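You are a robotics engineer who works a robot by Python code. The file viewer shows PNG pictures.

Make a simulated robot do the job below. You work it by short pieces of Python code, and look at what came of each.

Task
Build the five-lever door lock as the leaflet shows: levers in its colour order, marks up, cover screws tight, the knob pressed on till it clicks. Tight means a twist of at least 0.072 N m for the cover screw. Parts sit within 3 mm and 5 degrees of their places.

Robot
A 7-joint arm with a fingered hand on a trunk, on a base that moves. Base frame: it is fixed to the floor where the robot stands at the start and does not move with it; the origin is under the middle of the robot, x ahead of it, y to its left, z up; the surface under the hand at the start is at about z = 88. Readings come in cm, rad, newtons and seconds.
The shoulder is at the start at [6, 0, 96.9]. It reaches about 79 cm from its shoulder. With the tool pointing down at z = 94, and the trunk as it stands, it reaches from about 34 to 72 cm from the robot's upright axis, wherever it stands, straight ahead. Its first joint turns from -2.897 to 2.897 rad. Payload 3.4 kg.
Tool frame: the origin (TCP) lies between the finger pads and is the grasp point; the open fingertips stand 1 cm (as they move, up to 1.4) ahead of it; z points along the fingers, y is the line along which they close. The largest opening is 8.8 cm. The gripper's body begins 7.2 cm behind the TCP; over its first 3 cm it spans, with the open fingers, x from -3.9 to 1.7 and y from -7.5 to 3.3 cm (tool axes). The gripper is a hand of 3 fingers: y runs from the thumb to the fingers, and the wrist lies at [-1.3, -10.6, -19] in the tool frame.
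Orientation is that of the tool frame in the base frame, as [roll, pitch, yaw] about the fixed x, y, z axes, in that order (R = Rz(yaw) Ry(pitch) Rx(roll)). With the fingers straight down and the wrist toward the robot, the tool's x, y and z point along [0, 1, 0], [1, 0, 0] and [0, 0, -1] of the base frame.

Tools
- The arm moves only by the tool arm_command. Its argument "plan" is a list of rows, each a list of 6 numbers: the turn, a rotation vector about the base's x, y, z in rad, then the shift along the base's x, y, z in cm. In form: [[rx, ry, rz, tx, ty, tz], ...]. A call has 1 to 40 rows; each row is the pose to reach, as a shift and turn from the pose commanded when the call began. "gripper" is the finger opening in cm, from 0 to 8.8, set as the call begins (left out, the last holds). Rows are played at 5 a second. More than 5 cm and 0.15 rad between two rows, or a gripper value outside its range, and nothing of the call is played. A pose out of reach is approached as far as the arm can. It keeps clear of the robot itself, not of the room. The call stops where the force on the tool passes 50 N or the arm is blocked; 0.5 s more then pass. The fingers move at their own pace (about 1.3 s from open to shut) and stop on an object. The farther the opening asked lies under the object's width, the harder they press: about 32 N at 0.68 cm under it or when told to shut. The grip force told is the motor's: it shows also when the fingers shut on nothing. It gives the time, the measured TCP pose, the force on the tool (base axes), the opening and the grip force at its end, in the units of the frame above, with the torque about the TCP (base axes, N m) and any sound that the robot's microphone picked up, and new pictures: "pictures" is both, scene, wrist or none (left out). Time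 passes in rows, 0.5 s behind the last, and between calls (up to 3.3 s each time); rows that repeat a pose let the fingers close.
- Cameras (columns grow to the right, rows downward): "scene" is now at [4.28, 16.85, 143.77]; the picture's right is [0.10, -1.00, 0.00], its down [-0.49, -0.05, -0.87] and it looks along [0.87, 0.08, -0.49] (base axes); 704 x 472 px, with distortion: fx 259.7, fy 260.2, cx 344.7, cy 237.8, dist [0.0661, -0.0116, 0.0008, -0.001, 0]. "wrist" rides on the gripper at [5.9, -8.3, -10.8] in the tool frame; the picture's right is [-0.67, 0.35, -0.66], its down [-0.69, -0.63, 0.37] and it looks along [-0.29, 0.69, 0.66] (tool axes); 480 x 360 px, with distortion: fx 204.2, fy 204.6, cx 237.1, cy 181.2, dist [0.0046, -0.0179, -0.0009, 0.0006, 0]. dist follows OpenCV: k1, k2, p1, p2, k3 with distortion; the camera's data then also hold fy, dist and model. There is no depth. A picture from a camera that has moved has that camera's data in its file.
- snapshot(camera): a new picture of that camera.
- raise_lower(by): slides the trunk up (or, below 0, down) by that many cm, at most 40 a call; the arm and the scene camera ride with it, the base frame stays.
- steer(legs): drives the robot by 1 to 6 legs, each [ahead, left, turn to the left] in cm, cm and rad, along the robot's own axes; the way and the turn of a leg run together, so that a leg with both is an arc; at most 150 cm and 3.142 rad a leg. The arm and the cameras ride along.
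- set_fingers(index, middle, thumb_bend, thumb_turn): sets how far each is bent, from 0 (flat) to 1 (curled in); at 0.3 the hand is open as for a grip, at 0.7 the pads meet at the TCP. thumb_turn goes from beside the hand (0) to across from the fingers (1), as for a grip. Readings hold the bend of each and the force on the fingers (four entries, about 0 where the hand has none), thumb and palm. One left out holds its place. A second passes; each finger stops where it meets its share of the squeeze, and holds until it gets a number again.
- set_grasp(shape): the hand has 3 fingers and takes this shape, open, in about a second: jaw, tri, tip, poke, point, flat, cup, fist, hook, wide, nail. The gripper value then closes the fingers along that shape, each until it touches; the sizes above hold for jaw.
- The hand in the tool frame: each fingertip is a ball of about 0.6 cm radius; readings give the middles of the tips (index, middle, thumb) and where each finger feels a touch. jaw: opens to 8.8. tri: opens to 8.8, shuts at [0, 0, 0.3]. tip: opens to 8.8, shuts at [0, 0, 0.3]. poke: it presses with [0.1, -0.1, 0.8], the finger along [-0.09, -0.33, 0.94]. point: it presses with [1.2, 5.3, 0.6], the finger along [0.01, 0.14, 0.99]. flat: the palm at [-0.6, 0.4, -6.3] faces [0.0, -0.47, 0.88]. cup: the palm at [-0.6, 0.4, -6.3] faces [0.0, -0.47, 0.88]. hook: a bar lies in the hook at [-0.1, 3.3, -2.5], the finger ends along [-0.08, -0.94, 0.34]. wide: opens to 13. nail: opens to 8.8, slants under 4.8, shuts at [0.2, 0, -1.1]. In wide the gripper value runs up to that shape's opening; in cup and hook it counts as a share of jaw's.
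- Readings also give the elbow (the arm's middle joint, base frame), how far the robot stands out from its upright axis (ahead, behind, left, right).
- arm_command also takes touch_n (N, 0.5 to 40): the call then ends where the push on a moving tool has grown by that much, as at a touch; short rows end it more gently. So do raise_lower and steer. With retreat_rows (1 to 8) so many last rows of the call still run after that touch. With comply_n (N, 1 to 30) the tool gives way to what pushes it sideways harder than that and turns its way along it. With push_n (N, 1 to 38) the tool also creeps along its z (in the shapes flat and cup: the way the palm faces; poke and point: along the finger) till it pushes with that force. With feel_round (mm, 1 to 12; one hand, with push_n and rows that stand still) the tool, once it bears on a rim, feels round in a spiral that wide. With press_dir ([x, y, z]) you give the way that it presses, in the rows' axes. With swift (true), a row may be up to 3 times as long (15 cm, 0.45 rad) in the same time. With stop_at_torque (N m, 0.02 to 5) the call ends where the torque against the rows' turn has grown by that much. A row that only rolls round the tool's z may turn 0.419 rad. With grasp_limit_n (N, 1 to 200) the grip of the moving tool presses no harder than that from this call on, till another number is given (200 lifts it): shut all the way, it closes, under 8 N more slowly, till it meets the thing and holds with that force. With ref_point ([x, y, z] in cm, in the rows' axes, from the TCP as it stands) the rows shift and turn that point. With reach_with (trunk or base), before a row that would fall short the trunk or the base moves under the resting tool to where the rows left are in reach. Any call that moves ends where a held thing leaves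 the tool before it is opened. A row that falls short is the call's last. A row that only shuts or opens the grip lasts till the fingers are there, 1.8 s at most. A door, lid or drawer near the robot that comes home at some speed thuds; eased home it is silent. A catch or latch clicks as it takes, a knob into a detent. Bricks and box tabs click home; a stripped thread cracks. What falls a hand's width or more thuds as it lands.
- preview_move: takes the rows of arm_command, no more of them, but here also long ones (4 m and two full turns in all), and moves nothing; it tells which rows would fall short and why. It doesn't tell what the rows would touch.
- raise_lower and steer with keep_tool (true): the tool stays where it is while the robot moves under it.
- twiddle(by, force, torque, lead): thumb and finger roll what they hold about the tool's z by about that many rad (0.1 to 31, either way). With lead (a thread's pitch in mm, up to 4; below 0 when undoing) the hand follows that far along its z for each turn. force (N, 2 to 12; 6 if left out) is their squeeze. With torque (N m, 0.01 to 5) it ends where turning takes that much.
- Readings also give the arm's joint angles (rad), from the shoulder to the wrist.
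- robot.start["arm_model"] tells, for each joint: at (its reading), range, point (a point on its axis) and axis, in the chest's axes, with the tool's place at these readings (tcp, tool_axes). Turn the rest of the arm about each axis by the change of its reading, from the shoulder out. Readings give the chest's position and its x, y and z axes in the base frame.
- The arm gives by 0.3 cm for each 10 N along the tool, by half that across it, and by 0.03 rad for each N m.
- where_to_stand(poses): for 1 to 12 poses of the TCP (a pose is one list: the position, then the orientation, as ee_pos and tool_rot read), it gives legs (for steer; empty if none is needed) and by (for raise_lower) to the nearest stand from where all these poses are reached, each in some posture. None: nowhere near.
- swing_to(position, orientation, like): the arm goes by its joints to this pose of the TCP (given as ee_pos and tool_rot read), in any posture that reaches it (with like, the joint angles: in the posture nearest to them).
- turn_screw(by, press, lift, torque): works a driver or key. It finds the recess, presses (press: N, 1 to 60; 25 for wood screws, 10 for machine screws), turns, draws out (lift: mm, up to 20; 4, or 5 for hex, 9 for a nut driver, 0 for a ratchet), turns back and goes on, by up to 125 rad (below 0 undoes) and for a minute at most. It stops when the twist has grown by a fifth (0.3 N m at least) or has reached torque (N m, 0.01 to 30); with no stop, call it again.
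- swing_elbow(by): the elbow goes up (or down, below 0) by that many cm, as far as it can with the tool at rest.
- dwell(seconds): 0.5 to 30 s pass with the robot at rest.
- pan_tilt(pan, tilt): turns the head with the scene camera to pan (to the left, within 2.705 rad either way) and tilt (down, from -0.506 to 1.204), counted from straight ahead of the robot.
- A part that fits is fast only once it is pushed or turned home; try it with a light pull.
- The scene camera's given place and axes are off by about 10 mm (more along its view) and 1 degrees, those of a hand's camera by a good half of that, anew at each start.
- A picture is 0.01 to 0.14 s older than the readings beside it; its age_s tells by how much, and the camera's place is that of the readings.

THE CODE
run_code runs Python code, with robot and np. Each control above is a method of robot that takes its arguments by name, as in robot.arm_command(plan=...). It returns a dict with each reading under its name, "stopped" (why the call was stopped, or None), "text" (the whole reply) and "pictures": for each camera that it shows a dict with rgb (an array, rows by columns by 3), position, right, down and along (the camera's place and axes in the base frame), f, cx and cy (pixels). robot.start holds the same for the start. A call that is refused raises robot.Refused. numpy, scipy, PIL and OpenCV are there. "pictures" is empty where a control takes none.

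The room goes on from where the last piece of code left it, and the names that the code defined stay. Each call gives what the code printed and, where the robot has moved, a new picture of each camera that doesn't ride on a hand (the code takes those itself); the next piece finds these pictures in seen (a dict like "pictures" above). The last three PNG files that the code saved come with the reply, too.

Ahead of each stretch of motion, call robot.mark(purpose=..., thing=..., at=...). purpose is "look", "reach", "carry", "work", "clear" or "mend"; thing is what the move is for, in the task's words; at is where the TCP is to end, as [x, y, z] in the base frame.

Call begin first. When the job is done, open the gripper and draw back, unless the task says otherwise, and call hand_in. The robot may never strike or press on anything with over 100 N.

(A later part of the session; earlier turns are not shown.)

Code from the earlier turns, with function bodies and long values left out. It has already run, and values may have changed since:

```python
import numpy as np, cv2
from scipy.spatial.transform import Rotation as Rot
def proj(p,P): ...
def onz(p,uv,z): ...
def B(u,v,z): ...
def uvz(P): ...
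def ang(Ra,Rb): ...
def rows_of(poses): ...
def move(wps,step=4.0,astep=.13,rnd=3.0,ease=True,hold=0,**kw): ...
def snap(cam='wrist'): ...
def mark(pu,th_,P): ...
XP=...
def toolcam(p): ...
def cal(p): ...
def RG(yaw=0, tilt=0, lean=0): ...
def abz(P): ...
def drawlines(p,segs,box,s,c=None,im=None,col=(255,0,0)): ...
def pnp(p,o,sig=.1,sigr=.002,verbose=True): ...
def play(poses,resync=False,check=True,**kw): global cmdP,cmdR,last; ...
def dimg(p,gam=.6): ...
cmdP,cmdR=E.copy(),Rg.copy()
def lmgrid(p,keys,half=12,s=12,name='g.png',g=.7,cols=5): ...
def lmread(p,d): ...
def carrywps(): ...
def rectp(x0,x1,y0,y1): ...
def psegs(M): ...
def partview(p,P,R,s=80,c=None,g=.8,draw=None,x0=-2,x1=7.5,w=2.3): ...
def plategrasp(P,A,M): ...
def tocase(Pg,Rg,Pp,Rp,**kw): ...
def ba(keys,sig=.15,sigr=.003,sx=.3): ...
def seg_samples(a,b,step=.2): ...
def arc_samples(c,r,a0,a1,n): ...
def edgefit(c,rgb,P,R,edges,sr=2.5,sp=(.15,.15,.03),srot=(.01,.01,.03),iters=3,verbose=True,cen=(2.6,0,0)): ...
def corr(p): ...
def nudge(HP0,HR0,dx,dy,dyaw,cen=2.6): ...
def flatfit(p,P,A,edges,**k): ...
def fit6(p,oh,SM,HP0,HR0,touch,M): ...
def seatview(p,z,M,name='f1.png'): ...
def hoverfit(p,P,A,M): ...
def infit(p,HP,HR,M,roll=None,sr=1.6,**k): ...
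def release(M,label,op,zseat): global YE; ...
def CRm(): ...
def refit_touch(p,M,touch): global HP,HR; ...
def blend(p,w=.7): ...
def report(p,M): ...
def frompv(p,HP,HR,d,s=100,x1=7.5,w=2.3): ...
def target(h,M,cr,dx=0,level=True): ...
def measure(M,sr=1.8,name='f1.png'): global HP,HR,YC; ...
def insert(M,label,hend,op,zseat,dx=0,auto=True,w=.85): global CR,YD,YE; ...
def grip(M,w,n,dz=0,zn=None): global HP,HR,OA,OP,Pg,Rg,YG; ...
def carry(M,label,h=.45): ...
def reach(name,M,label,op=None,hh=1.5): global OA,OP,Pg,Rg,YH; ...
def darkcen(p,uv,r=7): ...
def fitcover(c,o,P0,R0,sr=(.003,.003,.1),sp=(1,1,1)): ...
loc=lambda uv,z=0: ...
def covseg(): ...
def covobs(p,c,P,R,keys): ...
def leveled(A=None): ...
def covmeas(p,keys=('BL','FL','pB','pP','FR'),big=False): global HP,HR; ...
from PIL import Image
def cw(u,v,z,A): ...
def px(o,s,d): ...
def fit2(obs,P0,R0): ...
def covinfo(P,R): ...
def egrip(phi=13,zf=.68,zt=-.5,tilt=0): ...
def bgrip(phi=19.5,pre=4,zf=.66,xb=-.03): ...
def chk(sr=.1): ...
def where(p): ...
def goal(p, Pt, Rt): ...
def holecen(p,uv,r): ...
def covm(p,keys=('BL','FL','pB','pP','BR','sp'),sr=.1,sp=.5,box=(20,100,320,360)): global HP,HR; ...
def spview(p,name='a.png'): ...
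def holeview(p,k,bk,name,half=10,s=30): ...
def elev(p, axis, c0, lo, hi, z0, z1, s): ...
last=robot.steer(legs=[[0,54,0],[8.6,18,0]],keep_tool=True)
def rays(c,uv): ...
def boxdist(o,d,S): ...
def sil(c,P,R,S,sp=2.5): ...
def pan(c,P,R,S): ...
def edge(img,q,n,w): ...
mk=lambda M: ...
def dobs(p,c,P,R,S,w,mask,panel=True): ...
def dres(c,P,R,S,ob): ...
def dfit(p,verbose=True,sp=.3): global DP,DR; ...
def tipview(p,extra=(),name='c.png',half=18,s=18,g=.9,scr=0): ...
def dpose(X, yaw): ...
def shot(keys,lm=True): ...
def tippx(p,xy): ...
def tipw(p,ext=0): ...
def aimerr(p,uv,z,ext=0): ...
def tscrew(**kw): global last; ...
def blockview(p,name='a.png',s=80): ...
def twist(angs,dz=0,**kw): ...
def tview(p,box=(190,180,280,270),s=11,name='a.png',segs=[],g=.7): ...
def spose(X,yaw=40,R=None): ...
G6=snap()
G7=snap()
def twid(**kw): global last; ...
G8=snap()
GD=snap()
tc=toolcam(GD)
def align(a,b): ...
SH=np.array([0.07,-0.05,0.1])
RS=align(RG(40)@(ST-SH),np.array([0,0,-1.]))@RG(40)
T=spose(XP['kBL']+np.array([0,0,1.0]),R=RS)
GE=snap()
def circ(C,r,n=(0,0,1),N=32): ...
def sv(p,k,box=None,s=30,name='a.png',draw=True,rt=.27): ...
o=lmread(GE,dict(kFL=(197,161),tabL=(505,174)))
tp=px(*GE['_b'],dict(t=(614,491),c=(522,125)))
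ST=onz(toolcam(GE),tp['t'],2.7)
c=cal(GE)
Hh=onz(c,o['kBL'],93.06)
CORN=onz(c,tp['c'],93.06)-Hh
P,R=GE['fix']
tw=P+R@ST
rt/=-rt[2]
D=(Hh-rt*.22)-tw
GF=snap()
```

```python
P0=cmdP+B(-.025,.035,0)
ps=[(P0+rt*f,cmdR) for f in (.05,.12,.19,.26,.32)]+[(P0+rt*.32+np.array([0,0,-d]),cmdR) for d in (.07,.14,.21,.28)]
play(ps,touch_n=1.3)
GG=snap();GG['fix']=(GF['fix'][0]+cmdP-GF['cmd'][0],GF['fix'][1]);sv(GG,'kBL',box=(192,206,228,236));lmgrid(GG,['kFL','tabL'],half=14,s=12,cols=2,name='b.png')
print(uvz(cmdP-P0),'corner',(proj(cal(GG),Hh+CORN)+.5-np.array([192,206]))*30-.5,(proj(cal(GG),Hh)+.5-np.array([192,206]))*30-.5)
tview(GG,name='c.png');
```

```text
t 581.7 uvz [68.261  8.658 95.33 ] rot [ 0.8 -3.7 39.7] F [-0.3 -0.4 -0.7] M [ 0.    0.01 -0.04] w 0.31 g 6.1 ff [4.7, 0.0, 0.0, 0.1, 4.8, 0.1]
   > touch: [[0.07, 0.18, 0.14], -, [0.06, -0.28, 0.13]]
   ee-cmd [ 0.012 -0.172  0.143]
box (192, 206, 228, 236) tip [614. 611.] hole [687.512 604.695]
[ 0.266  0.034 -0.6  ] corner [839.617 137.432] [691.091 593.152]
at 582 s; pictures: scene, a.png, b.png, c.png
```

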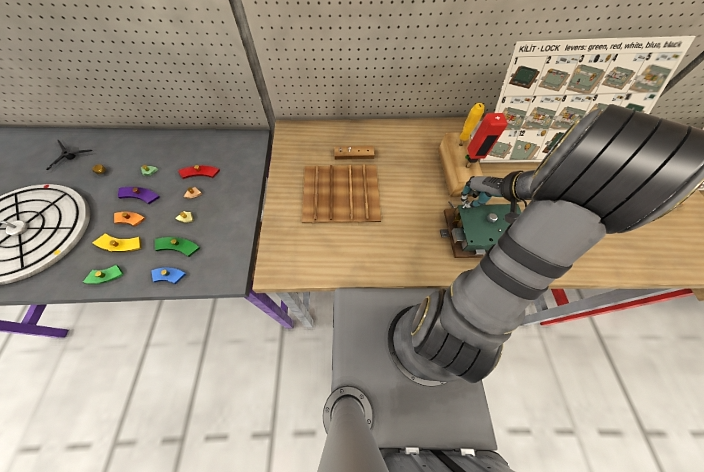

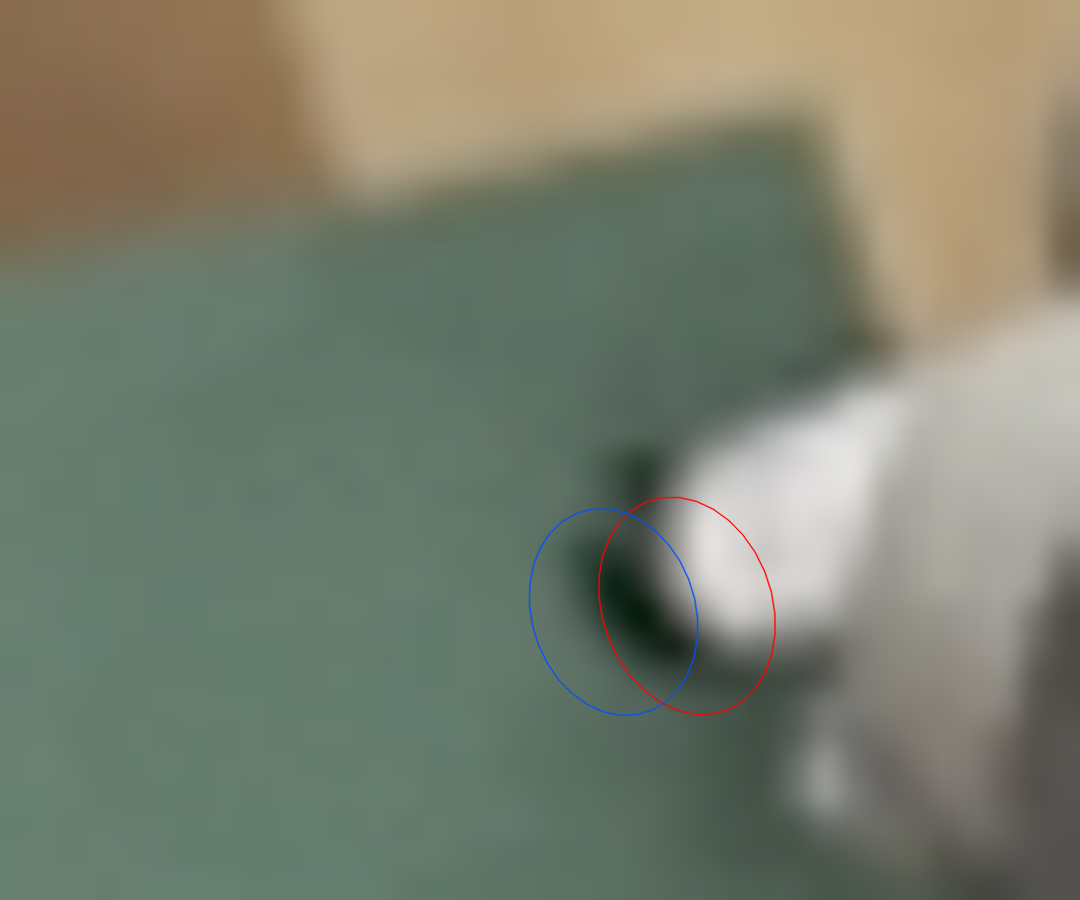

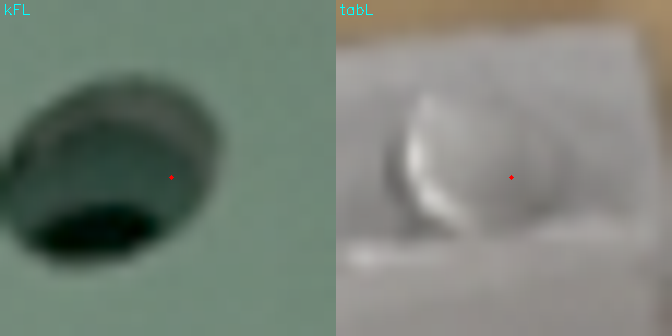

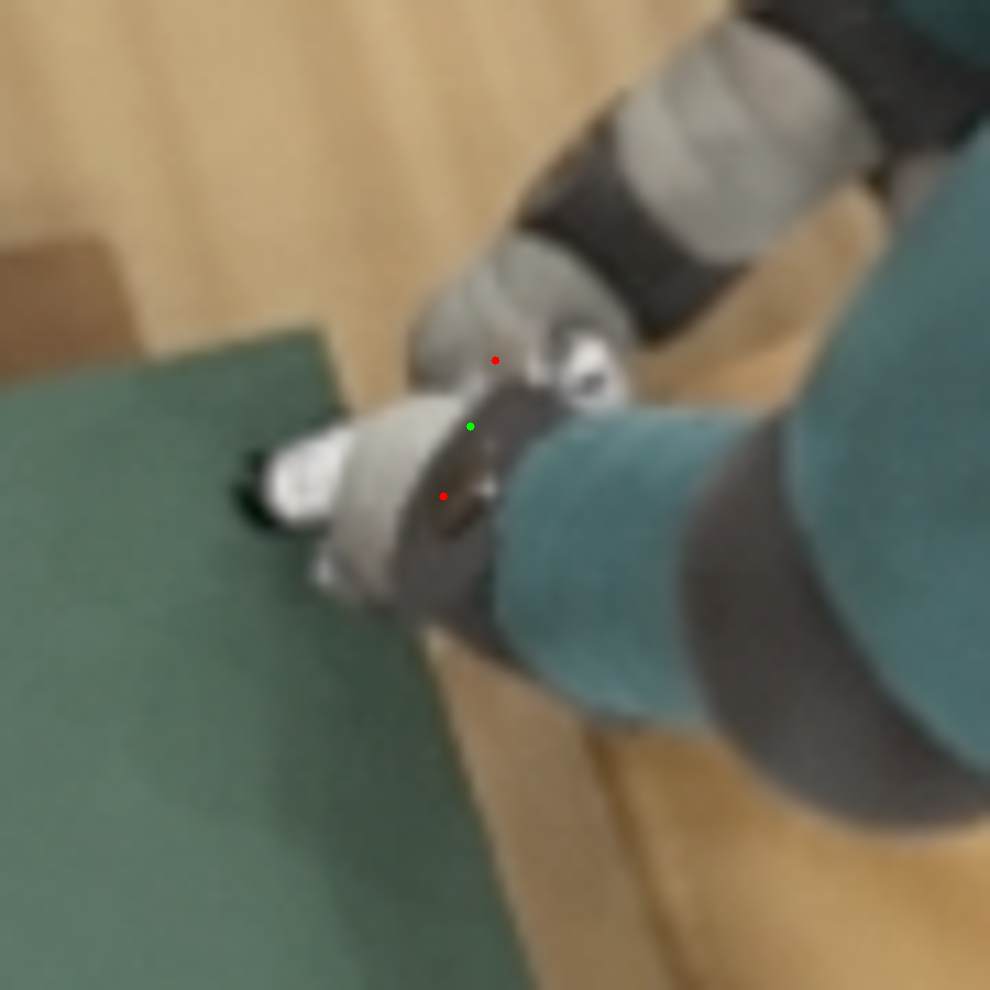

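```python
XP['cBL']=Hh+CORN;XP['kBL0']=XP['kBL'].copy()
o=lmread(GG,dict(kFL=(113,170),tabL=(478,160)));o.update(px(*GG['_b'],dict(cBL=(826,108))))
pnp(GG,o);print(uvz(GG['fix'][0]),uvz(GG['fix'][0]-cmdP))
P,R=GG['fix'];c=cal(GG);print((proj(c,Hh)+.5-np.array([192,206]))*30-.5)
tp=px(*GG['_b'],dict(t=(742,545)))['t']
for z in [1.9,2.0,2.1,2.2]:
    t=onz(toolcam(GG),tp,z);print(z,t,uvz(P+R@t-Hh))
hp=px((190,180),11,dict(h=(590,375)))['h']
for z in [-.7,-.6,-.5]: print(onz(toolcam(GG),hp,z))
# first screw, for comparison
for p in (G6,G7,G8):
    print(p['id'],uvz(p['ee']))
o=lmread(G7,dict(kFL=(158,166),tabL=(838,166)));o.update(px((190,180),11,dict(cBL=(377,315))));pnp(G7,o);print(uvz(G7['fix'][0]))
ST0=ST.copy();ST=np.array([0.18,-0.21,2.0]);sv(G7,'kBL',name='a.png');sv(GG,'kBL',name='b.png')
```

```text
pnp [ 0.044 -0.05  -0.061] [-0.026 -0.043 -0.022] {'kFL': [-0.1, -0.0], 'tabL': [0.7, 0.2], 'cBL': [-0.3, -0.1]}
[68.304  8.608 95.269] [ 0.056 -0.222  0.083]
[664.822 563.932]
1.9 [ 0.235 -0.28   1.9  ] [ 0.007 -0.034  0.293]
2.0 [ 0.191 -0.216  2.   ] [ 0.09  -0.024  0.198]
2.1 [ 0.147 -0.151  2.1  ] [ 0.173 -0.014  0.103]
2.2 [ 0.103 -0.087  2.2  ] [ 0.256 -0.003  0.007]
[-0.023  0.036 -0.7  ]
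[-0.081  0.121 -0.6  ]
[-0.14   0.206 -0.5  ]
216 [68.141  8.73  95.1  ]
217 [68.178  8.764 95.08 ]
218 [68.218  8.818 94.86 ]
pnp [ 0.046 -0.026 -0.056] [-0.007 -0.026 -0.005] {'kFL': [-0.1, 0.0], 'tabL': [0.4, 0.0], 'cBL': [-0.3, -0.1]}
[68.224  8.739 95.024]
box (196, 207, 232, 237) tip [626.089 515.975] hole [666.548 527.438]
box (196, 207, 232, 237) tip [626.089 515.975] hole [541.172 545.568]
at 582 s; pictures: a.png, b.png
```

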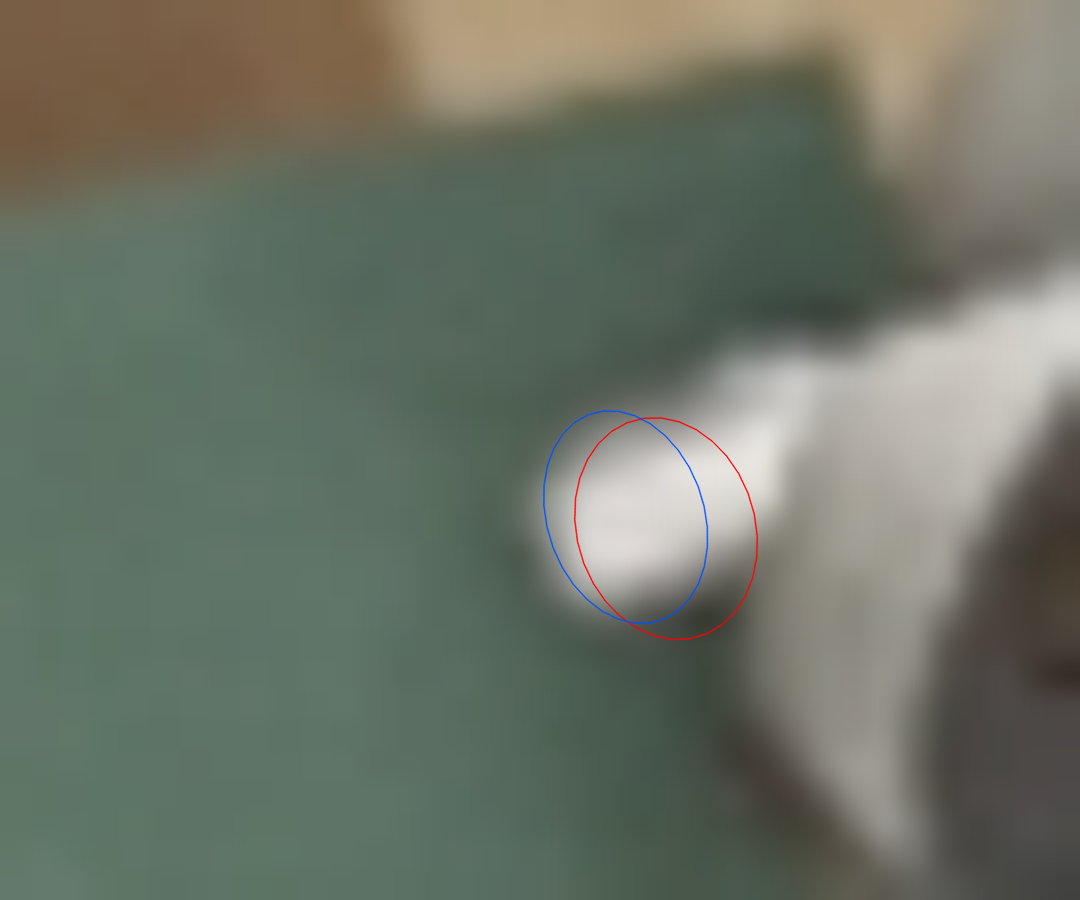

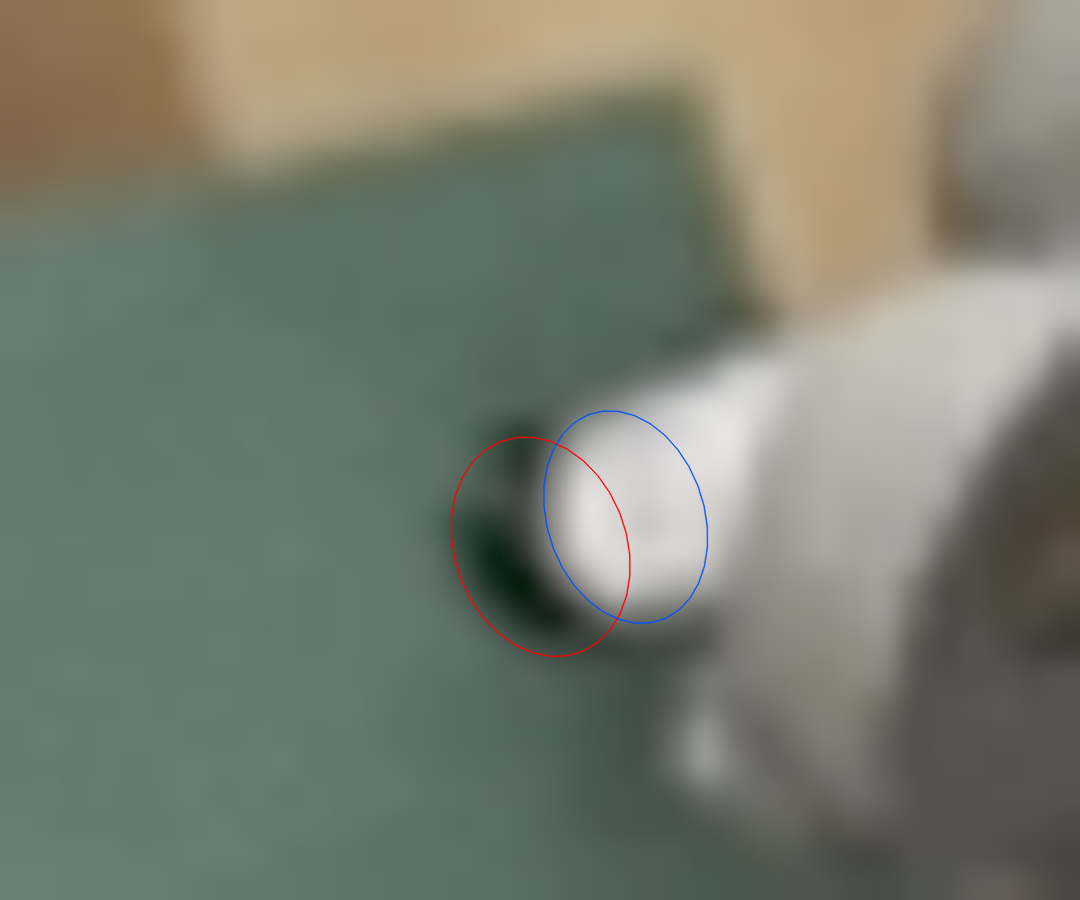

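```python
ST=onz(toolcam(GG),tp,1.95);SH=np.array([0.06,-0.05,0.25]);print(ST)
def sgoal(p,X,upright=True):
    P,R=p['fix'];D=align(R@(ST-SH),np.array([0,0,-1.])) if upright else np.eye(3)
    Pn=X-D@R@ST
    return p['cmd'][0]+(Pn-P),D@p['cmd'][1],(Pn,D@R)
Pc,Rc_,fx=sgoal(GG,Hh+np.array([0,0,.14]));print(uvz(Pc-cmdP),np.degrees(ang(Rc_,cmdR)))
move([(Pc,Rc_)],step=.5,astep=.03,ease=False,hold=1)
GH=snap();GH['fix']=fx;XP['kBL']=Hh.copy();sv(GH,'kBL',box=(196,205,232,235));lmgrid(GH,['kFL','tabL'],half=14,s=12,cols=2,name='b.png')
print('corner',(proj(cal(GH),XP['cBL'])+.5-np.array([196,205]))*30-.5)
```

```text
[ 0.213 -0.248  1.95 ]
[-0.228  0.086 -0.093] 5.485071575759065
t 582.9 uvz [68.104  8.635 95.17 ] rot [-2.4 -7.7 39.8] F [-0.5 -0.2  0.3] M [ 0.01 -0.02 -0.03] w 0.3 g 5.8 ff [4.6, 0.0, 0.1, 0.1, 4.7, 0.0]
   > touch: [[0.07, 0.13, 0.11], -, [0.09, -0.23, 0.12]]
   ee-cmd [ 0.084 -0.282  0.076]
box (196, 205, 232, 235) tip [622. 575.] hole [583.873 589.485]
corner [719.298 135.927]
at 583 s; pictures: scene, a.png, b.png
```

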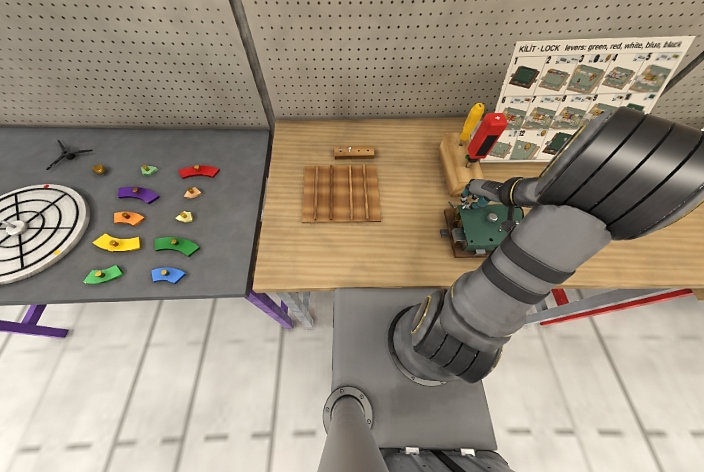

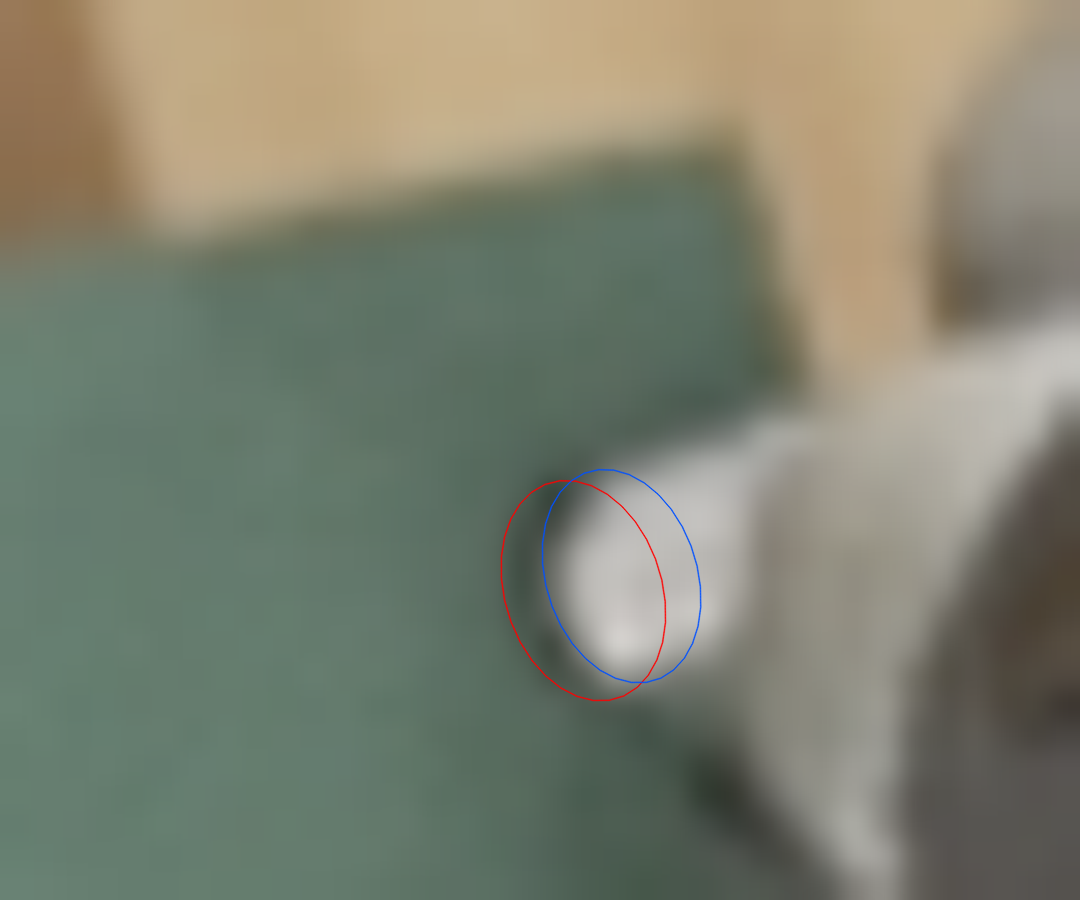

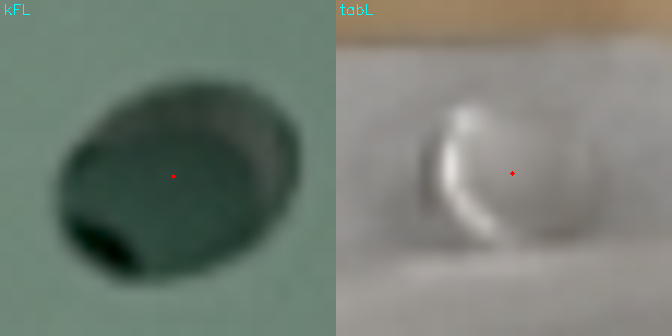

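```python
o=lmread(GH,dict(kFL=(178,180),tabL=(510,175)));o.update(px(*GH['_b'],dict(cBL=(738,138))))
pnp(GH,o);P,R=GH['fix'];e=P+R@ST-Hh;print(uvz(e))
P0=cmdP-np.array([e[0],e[1],0])
ps=[(P0+np.array([0,0,-d]),cmdR) for d in (0,.07,.14,.21,.28,.36,.45,.55,.65,.75,.85)]
play(ps,touch_n=1.5)
GI=snap();GI['fix']=(P+cmdP-GH['cmd'][0],R);sv(GI,'kBL',box=(196,203,232,233));lmgrid(GI,['kFL','tabL'],half=14,s=12,cols=2,name='b.png')
print(uvz(cmdP-P0),'corner',(proj(cal(GI),XP['cBL'])+.5-np.array([196,203]))*30-.5);tview(GI,name='c.png');
```

```text
pnp [-0.024  0.063 -0.012] [ 0.003 -0.04  -0.039] {'kFL': [-0.2, -0.0], 'tabL': [0.7, 0.1], 'cBL': [-0.3, -0.1]}
[-0.009  0.006  0.122]
t 585.3 uvz [68.084  8.811 94.75 ] rot [-2.4 -7.7 39.8] F [ 0.3 -1.4  0.6] M [0. 0. 0.] w 0.29 g 5.7 ff [4.6, 0.0, 0.0, 0.1, 4.7, 0.0]
   > touch: [[0.05, 0.11, 0.15], -, [0.17, -0.3, 0.17]]
   > stopped in row 9: the force on the tool changed by as much as was asked
   ee-cmd [ 0.055 -0.1    0.   ]
box (196, 203, 232, 233) tip [622. 635.] hole [682.952 611.712]
[ 0.     0.    -0.344] corner [815.299 154.129]
at 585 s; pictures: scene, a.png, b.png, c.png
```

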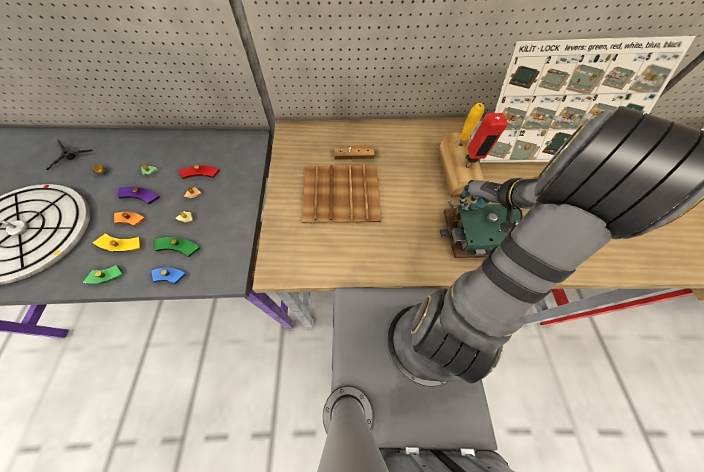

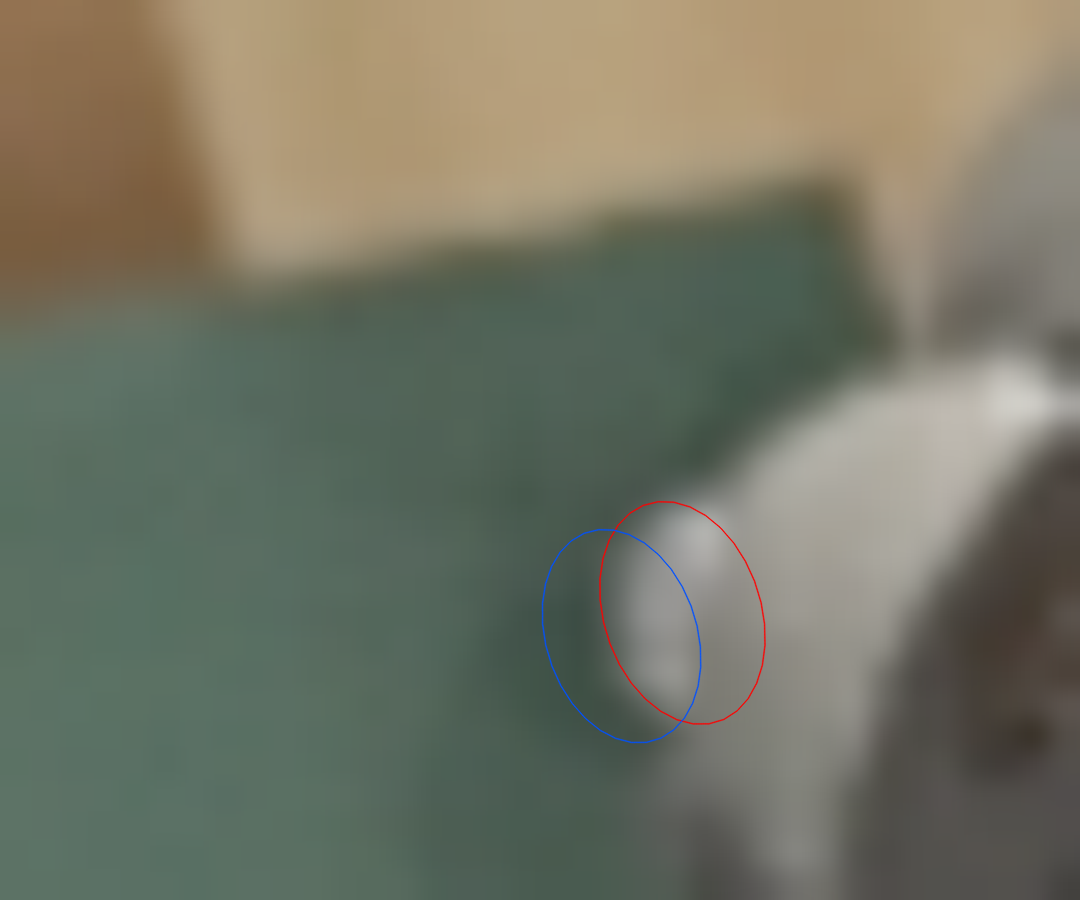

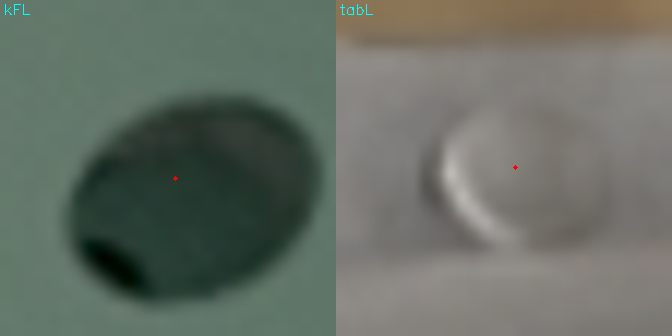

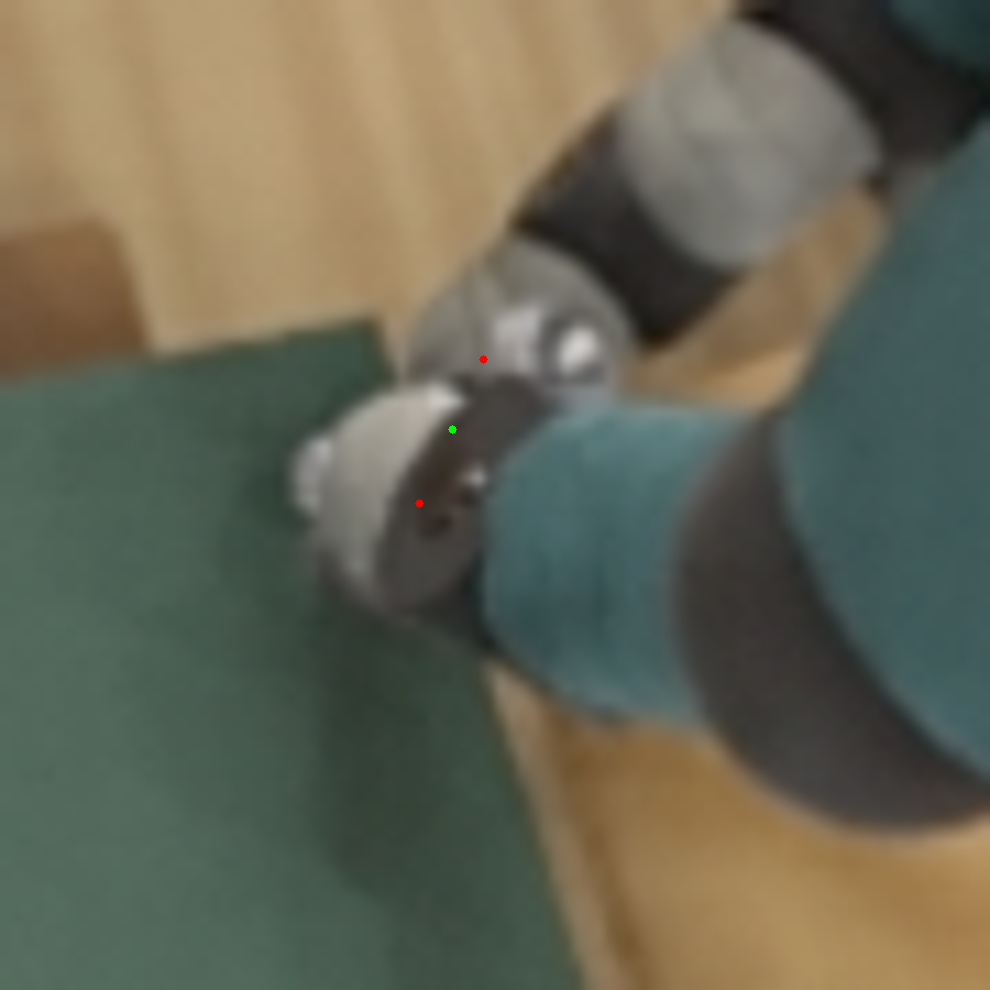

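```python
o=lmread(GI,dict(kFL=(194,200),tabL=(516,176)));o.update(px(*GI['_b'],dict(cBL=(858,172))))
pnp(GI,o);P,R=GI['fix'];print(uvz(P),uvz(P+R@ST-Hh),GI['tips'],GH['tips'])
hp=px((190,180),11,dict(h=(570,357)))['h']
for z in [-.75,-.65,-.55]: 
    t=onz(toolcam(GI),hp,z);print(t,uvz(P+R@t-Hh))
Image.fromarray(drawlines(dimg(GI,.6),[],(212,196,256,234),24)).save('a.png')
S=snap('scene');q=proj(cal(S),XP['kBL']);print(q)
Image.fromarray(drawlines(dimg(S,.8),[],(int(q[0])-20,int(q[1])-25,int(q[0])+20,int(q[1])+15),22)).save('c.png')
```

```text
pnp [-0.019 -0.04  -0.01 ] [ 0.008 -0.042 -0.04 ] {'kFL': [-0.2, 0.0], 'tabL': [0.8, -0.0], 'cBL': [-0.3, 0.0]}
[68.066  8.771 94.74 ] [-0.023  0.078 -0.296] [[ 0.17  0.36  0.31]
 [-0.65 -0.25 -4.98]
 [ 0.18 -0.87  0.21]] [[ 0.08  0.43  0.32]
 [-0.65 -0.25 -4.98]
 [ 0.16 -0.86  0.19]]
[ 0.186 -0.011 -0.75 ] [-0.201  0.192  2.406]
[ 0.129  0.073 -0.65 ] [-0.087  0.203  2.321]
[ 0.073  0.158 -0.55 ] [0.027 0.214 2.236]
[462.195 208.329]
at 585 s; pictures: a.png, c.png
```

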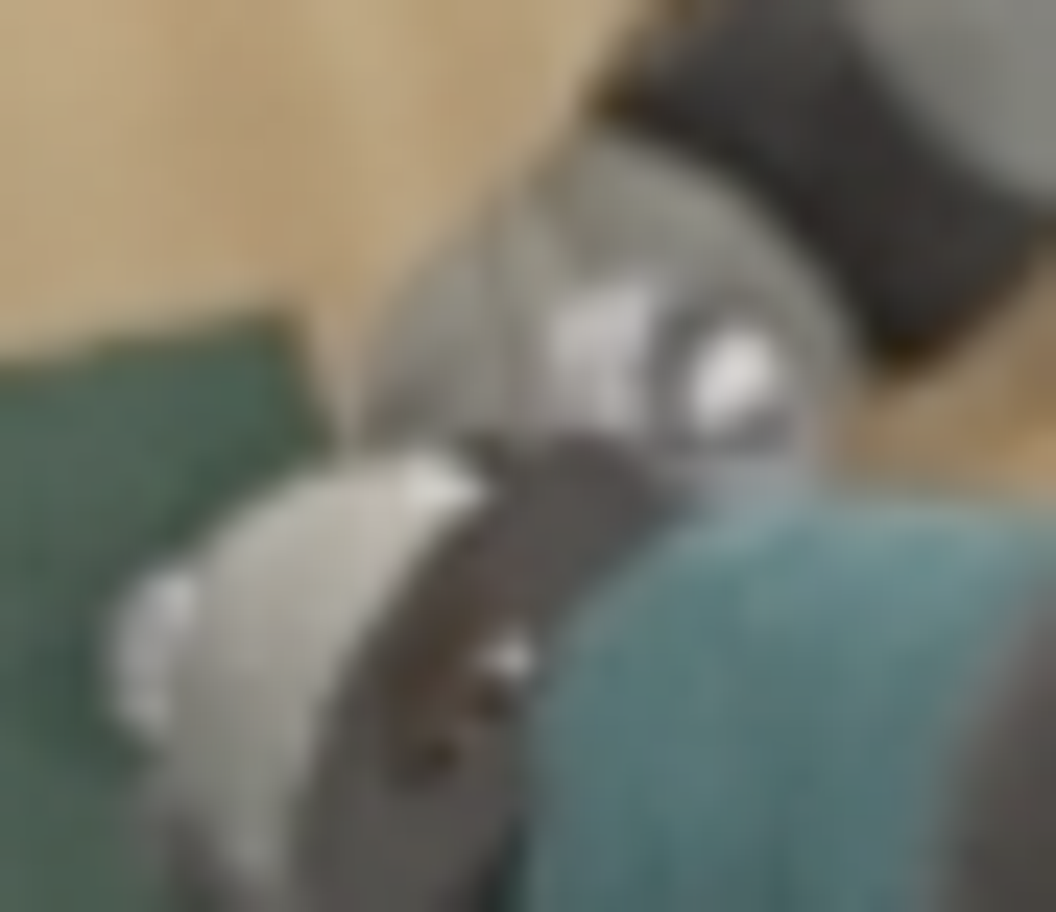

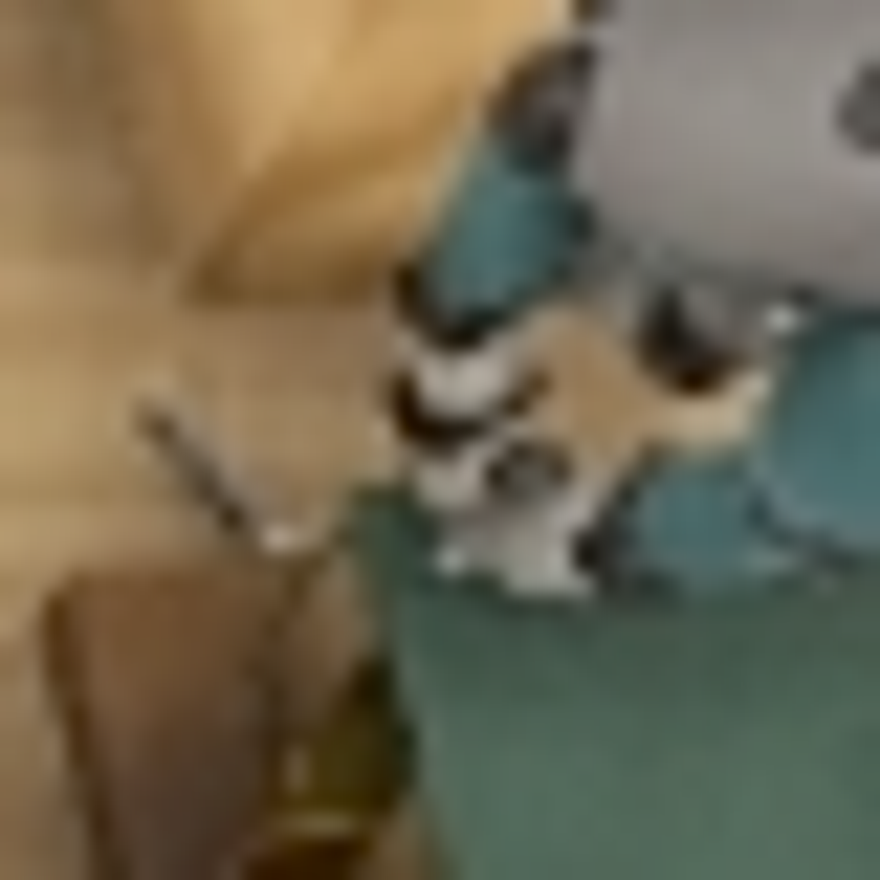

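```python
mark('work','cover screw',cmdP)
P0=cmdP+B(0.02,-.13,0);R0=cmdR.copy()
play([(cmdP+(P0-cmdP)*f,R0) for f in (.4,.8,1,1,1,1,1,1)],push_n=2.0)
GJ=snap();GJ['fix']=(P+P0-GI['cmd'][0],R);sv(GJ,'kBL',box=(196,203,232,233));lmgrid(GJ,['kFL','tabL'],half=18,s=10,cols=2,name='b.png')
print(GJ['tips'],'corner',(proj(cal(GJ),XP['cBL'])+.5-np.array([196,203]))*30-.5);tview(GJ,name='c.png');
```

```text
t 587.3 uvz [68.141  8.669 94.74 ] rot [-2.4 -7.7 39.8] F [0.6 0.1 1.3] M [ 0.01  0.02 -0.01] w 0.31 g 6.3 ff [4.7, 0.0, 0.0, 0.1, 4.7, 0.1]
   > mean force: [0.37, 0.37, 2.03]
   > touch: [[0.13, 0.09, 0.12], -, [0.24, -0.33, 0.05]]
   ee-cmd [0. 0. 0.]
box (196, 203, 232, 233) tip [622. 635.] hole [698.401 583.34 ]
[[ 0.15  0.54  0.27]
 [-0.65 -0.25 -4.98]
 [ 0.18 -0.87  0.21]] corner [829.964 126.77 ]
at 587 s; pictures: scene, a.png, b.png, c.png
```

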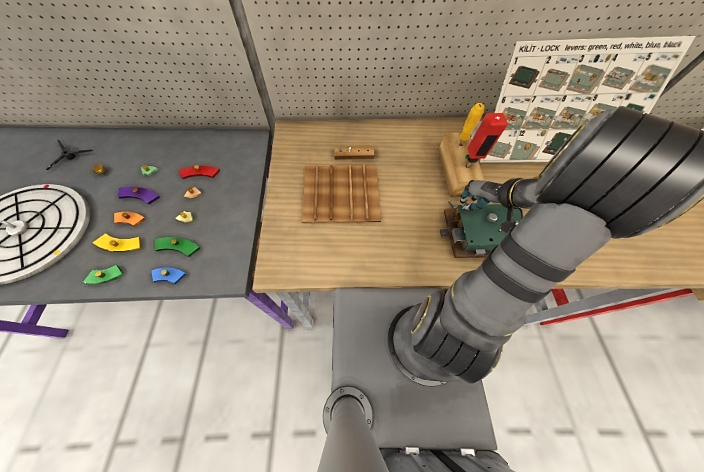

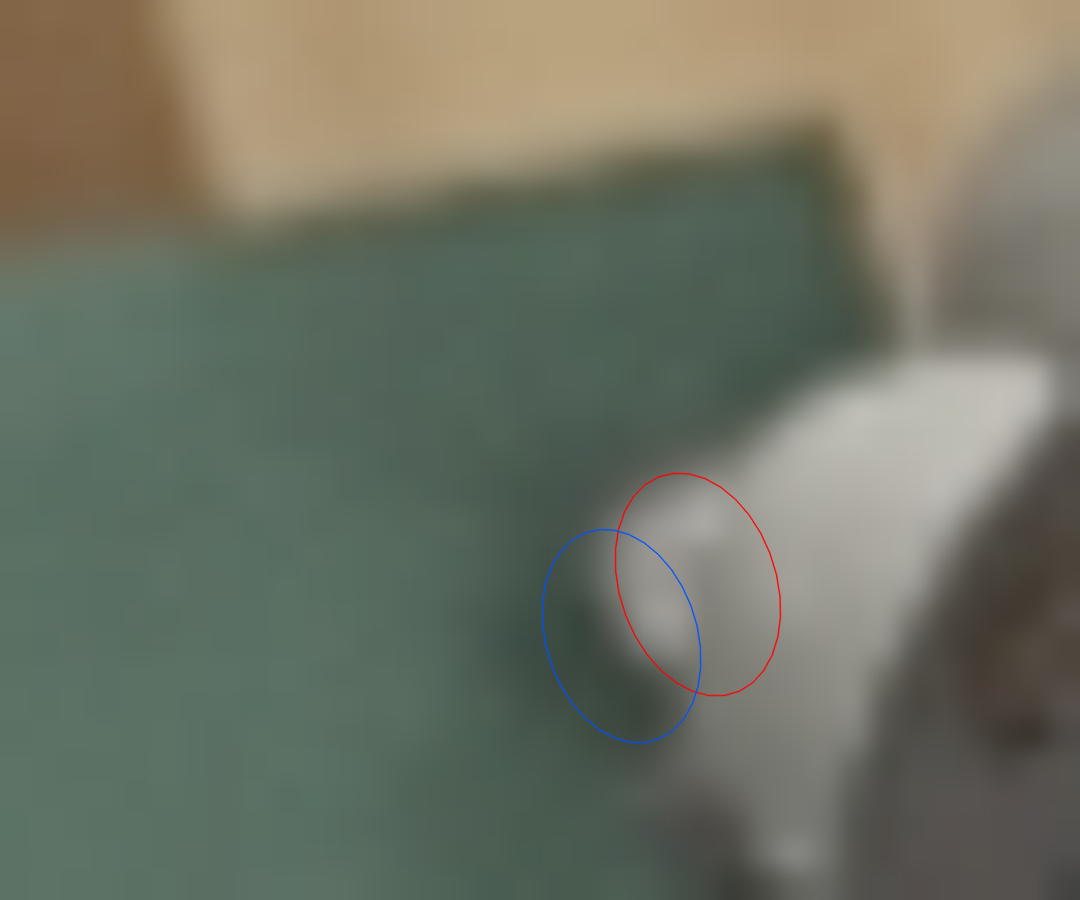

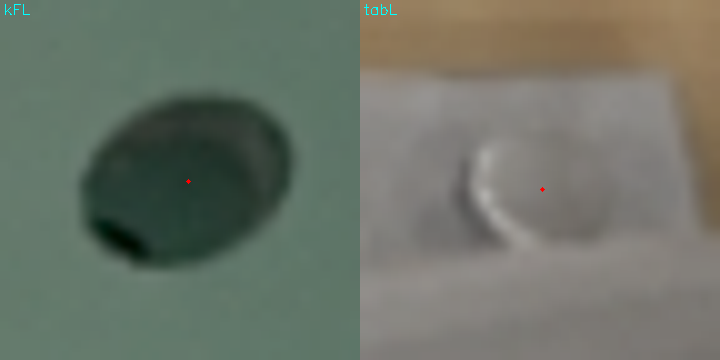

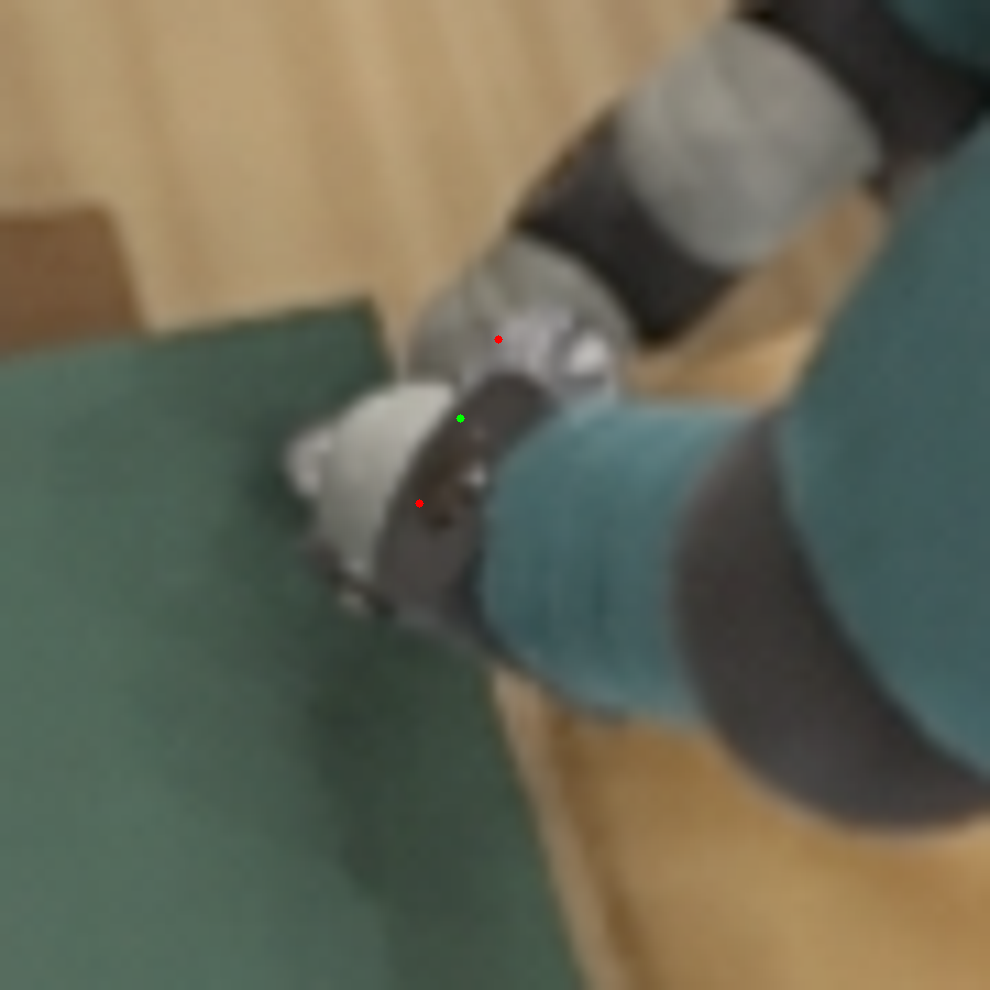

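```python
o=lmread(GJ,dict(kFL=(187,181),tabL=(539,190)));o.update(px(*GJ['_b'],dict(cBL=(838,112))))
pnp(GJ,o);P,R=GJ['fix'];print(uvz(P))
for t in [(0.17,-0.13,0.22),ST]: print(t,uvz(P+R@np.array(t)-Hh))
hp=px((190,180),11,dict(h=(580,362)))['h']
for z in [-.75,-.65,-.55]: 
    t=onz(toolcam(GJ),hp,z);print(t,uvz(P+R@t-Hh))
print([l for l in last['text'].split('\n') if 'joint' in l])
def turnposes(piv,a0,a1,n,dz=0,corr=np.zeros(3)):
    out=[]
    for i in range(1,n+1):
        f=i/n;D=Rot.from_rotvec([0,0,np.radians(a0+(a1-a0)*f)]).as_matrix()
        out.append((piv+D@(cmdP-piv+corr*min(1,3*f))+np.array([0,0,dz*f]),D@cmdR))
    return out
piv=cmdP+(Hh-P)
for A in (-100,-130,-160,-190):
    r=robot.preview_move(plan=rows_of(turnposes(piv,0,A,20)));print(A,r['text'][:400])
```

```text
pnp [-0.045 -0.035 -0.024] [ 0.023 -0.012 -0.055] {'kFL': [-0.1, -0.0], 'tabL': [0.3, -0.2], 'cBL': [-0.2, 0.3]}
[68.096  8.634 94.716]
(0.17, -0.13, 0.22) [-0.117 -0.027  1.41 ]
[ 0.213 -0.248  1.95 ] [ 0.006 -0.058 -0.32 ]
[ 0.108  0.014 -0.75 ] [-0.101  0.012  2.392]
[ 0.05   0.099 -0.65 ] [0.013 0.022 2.307]
[-0.007  0.184 -0.55 ] [0.128 0.033 2.222]
['joint angles: [0.518, 0.361, -0.274, 2.128, 1.185, 0.932, -2.381]', "joints allow a turn about the tool's z of: [1.047, -2.793]"]
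-100 every row is in reach
fingertips at the last pose, as now bent (base frame): [[65.8, 19.9, 94.4], [64.7, 20.7, 99.7], [65.1, 21.0, 94.4]]
-130 every row is in reach
fingertips at the last pose, as now bent (base frame): [[65.6, 19.8, 94.4], [65.0, 21.1, 99.7], [65.4, 21.1, 94.4]]
-160 every row is in reach
fingertips at the last pose, as now bent (base frame): [[65.3, 19.9, 94.4], [65.4, 21.2, 99.7], [65.8, 21.1, 94.4]]
-190 every row is in reach
fingertips at the last pose, as now bent (base frame): [[65.1, 20.0, 94.4], [65.9, 21.1, 99.7], [66.1, 20.8, 94.4]]
at 587 s; pictures: scene
```

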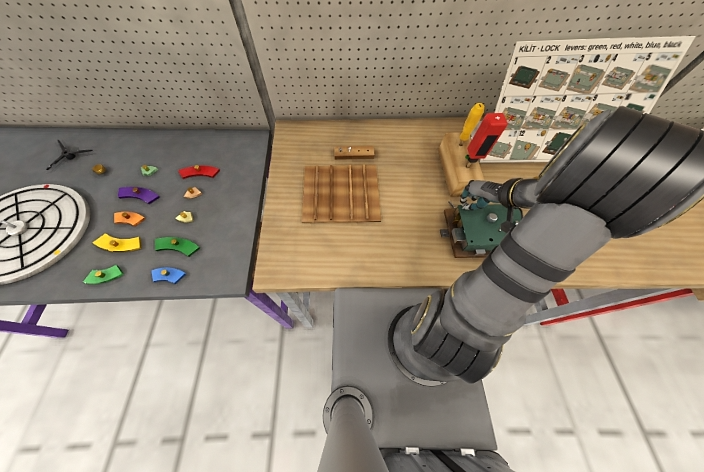

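```python
ps=turnposes(piv,0,-60,11)
play(ps,push_n=1.5,press_dir=[0,0,-1])
GK=snap();GK['fix']=(GK['ee'],GK['R']);sv(GK,'kBL',box=(196,203,232,233))
print(GK['tips'],uvz(ps[-1][0]),last['text'][-700:]);tview(GK,name='c.png');
Image.fromarray(cv2.resize(dimg(GK,.7)['rgb'],None,fx=2.5,fy=2.5,interpolation=cv2.INTER_CUBIC)).save('b.png')
```

```text
t 590.1 uvz [67.936  8.431 94.37 ] rot [ -5.9  -5.6 -19. ] F [1.5 0.2 1.6] M [ 0.02  0.04 -0.03] w 0.07 g 5.5 ff [5.4, 0.0, 0.0, 0.0, 5.0, 0.1]
   > touch: [[0.1, 0.08, 0.14], -, [0.24, -0.41, 0.23]]
   > out of reach, approached as far as the arm can: row 11 (row 11: joint 5, 7 at its end (1 is at the shoulder); short by 0.0 cm and 0.017 rad)
   ee-cmd [0. 0. 0.]
box (196, 203, 232, 233) tip [622. 635.] hole [745.66  488.359]
[[ 0.14  0.42  0.27]
 [-0.71 -0.16 -4.82]
 [ 0.09 -0.85  0.33]] [68.045  8.655 94.74 ] ]
fingertips: [[0.14, 0.42, 0.27], [-0.71, -0.16, -4.82], [0.09, -0.85, 0.33]]
touch: [[0.1, 0.08, 0.14], -, [0.24, -0.41, 0.23]]
joint angles: [0.168, 0.115, -0.316, 2.499, 2.855, 0.241, -3.004]
elbow: [35.45, 29.2, 136.95]
out of reach, approached as far as the arm can: row 11 (row 11: joint 5, 7 at its end (1 is at the shoulder); short by 0.0 cm and 0.017 rad)
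joints allow a turn about the tool's z of: [0.0, 0.0]
trunk travel left (down, up): [-58.8, 0.2]
robot x, y, heading: [23.16, 28.77, 0.171]
stands out: [43.1, 28.0, 27.3, 27.9]
chest position: [23.33, 29.09, 111.4]
chest axes: [[0.9855, 0.1695, 0.0004], [-0.1695, 0.9855, -0.0003], [-0.0004, 0.0002, 1.0]]
head pan, tilt: [0.002, 1.1]
at 590 s; pictures: scene, a.png, c.png, b.png
```

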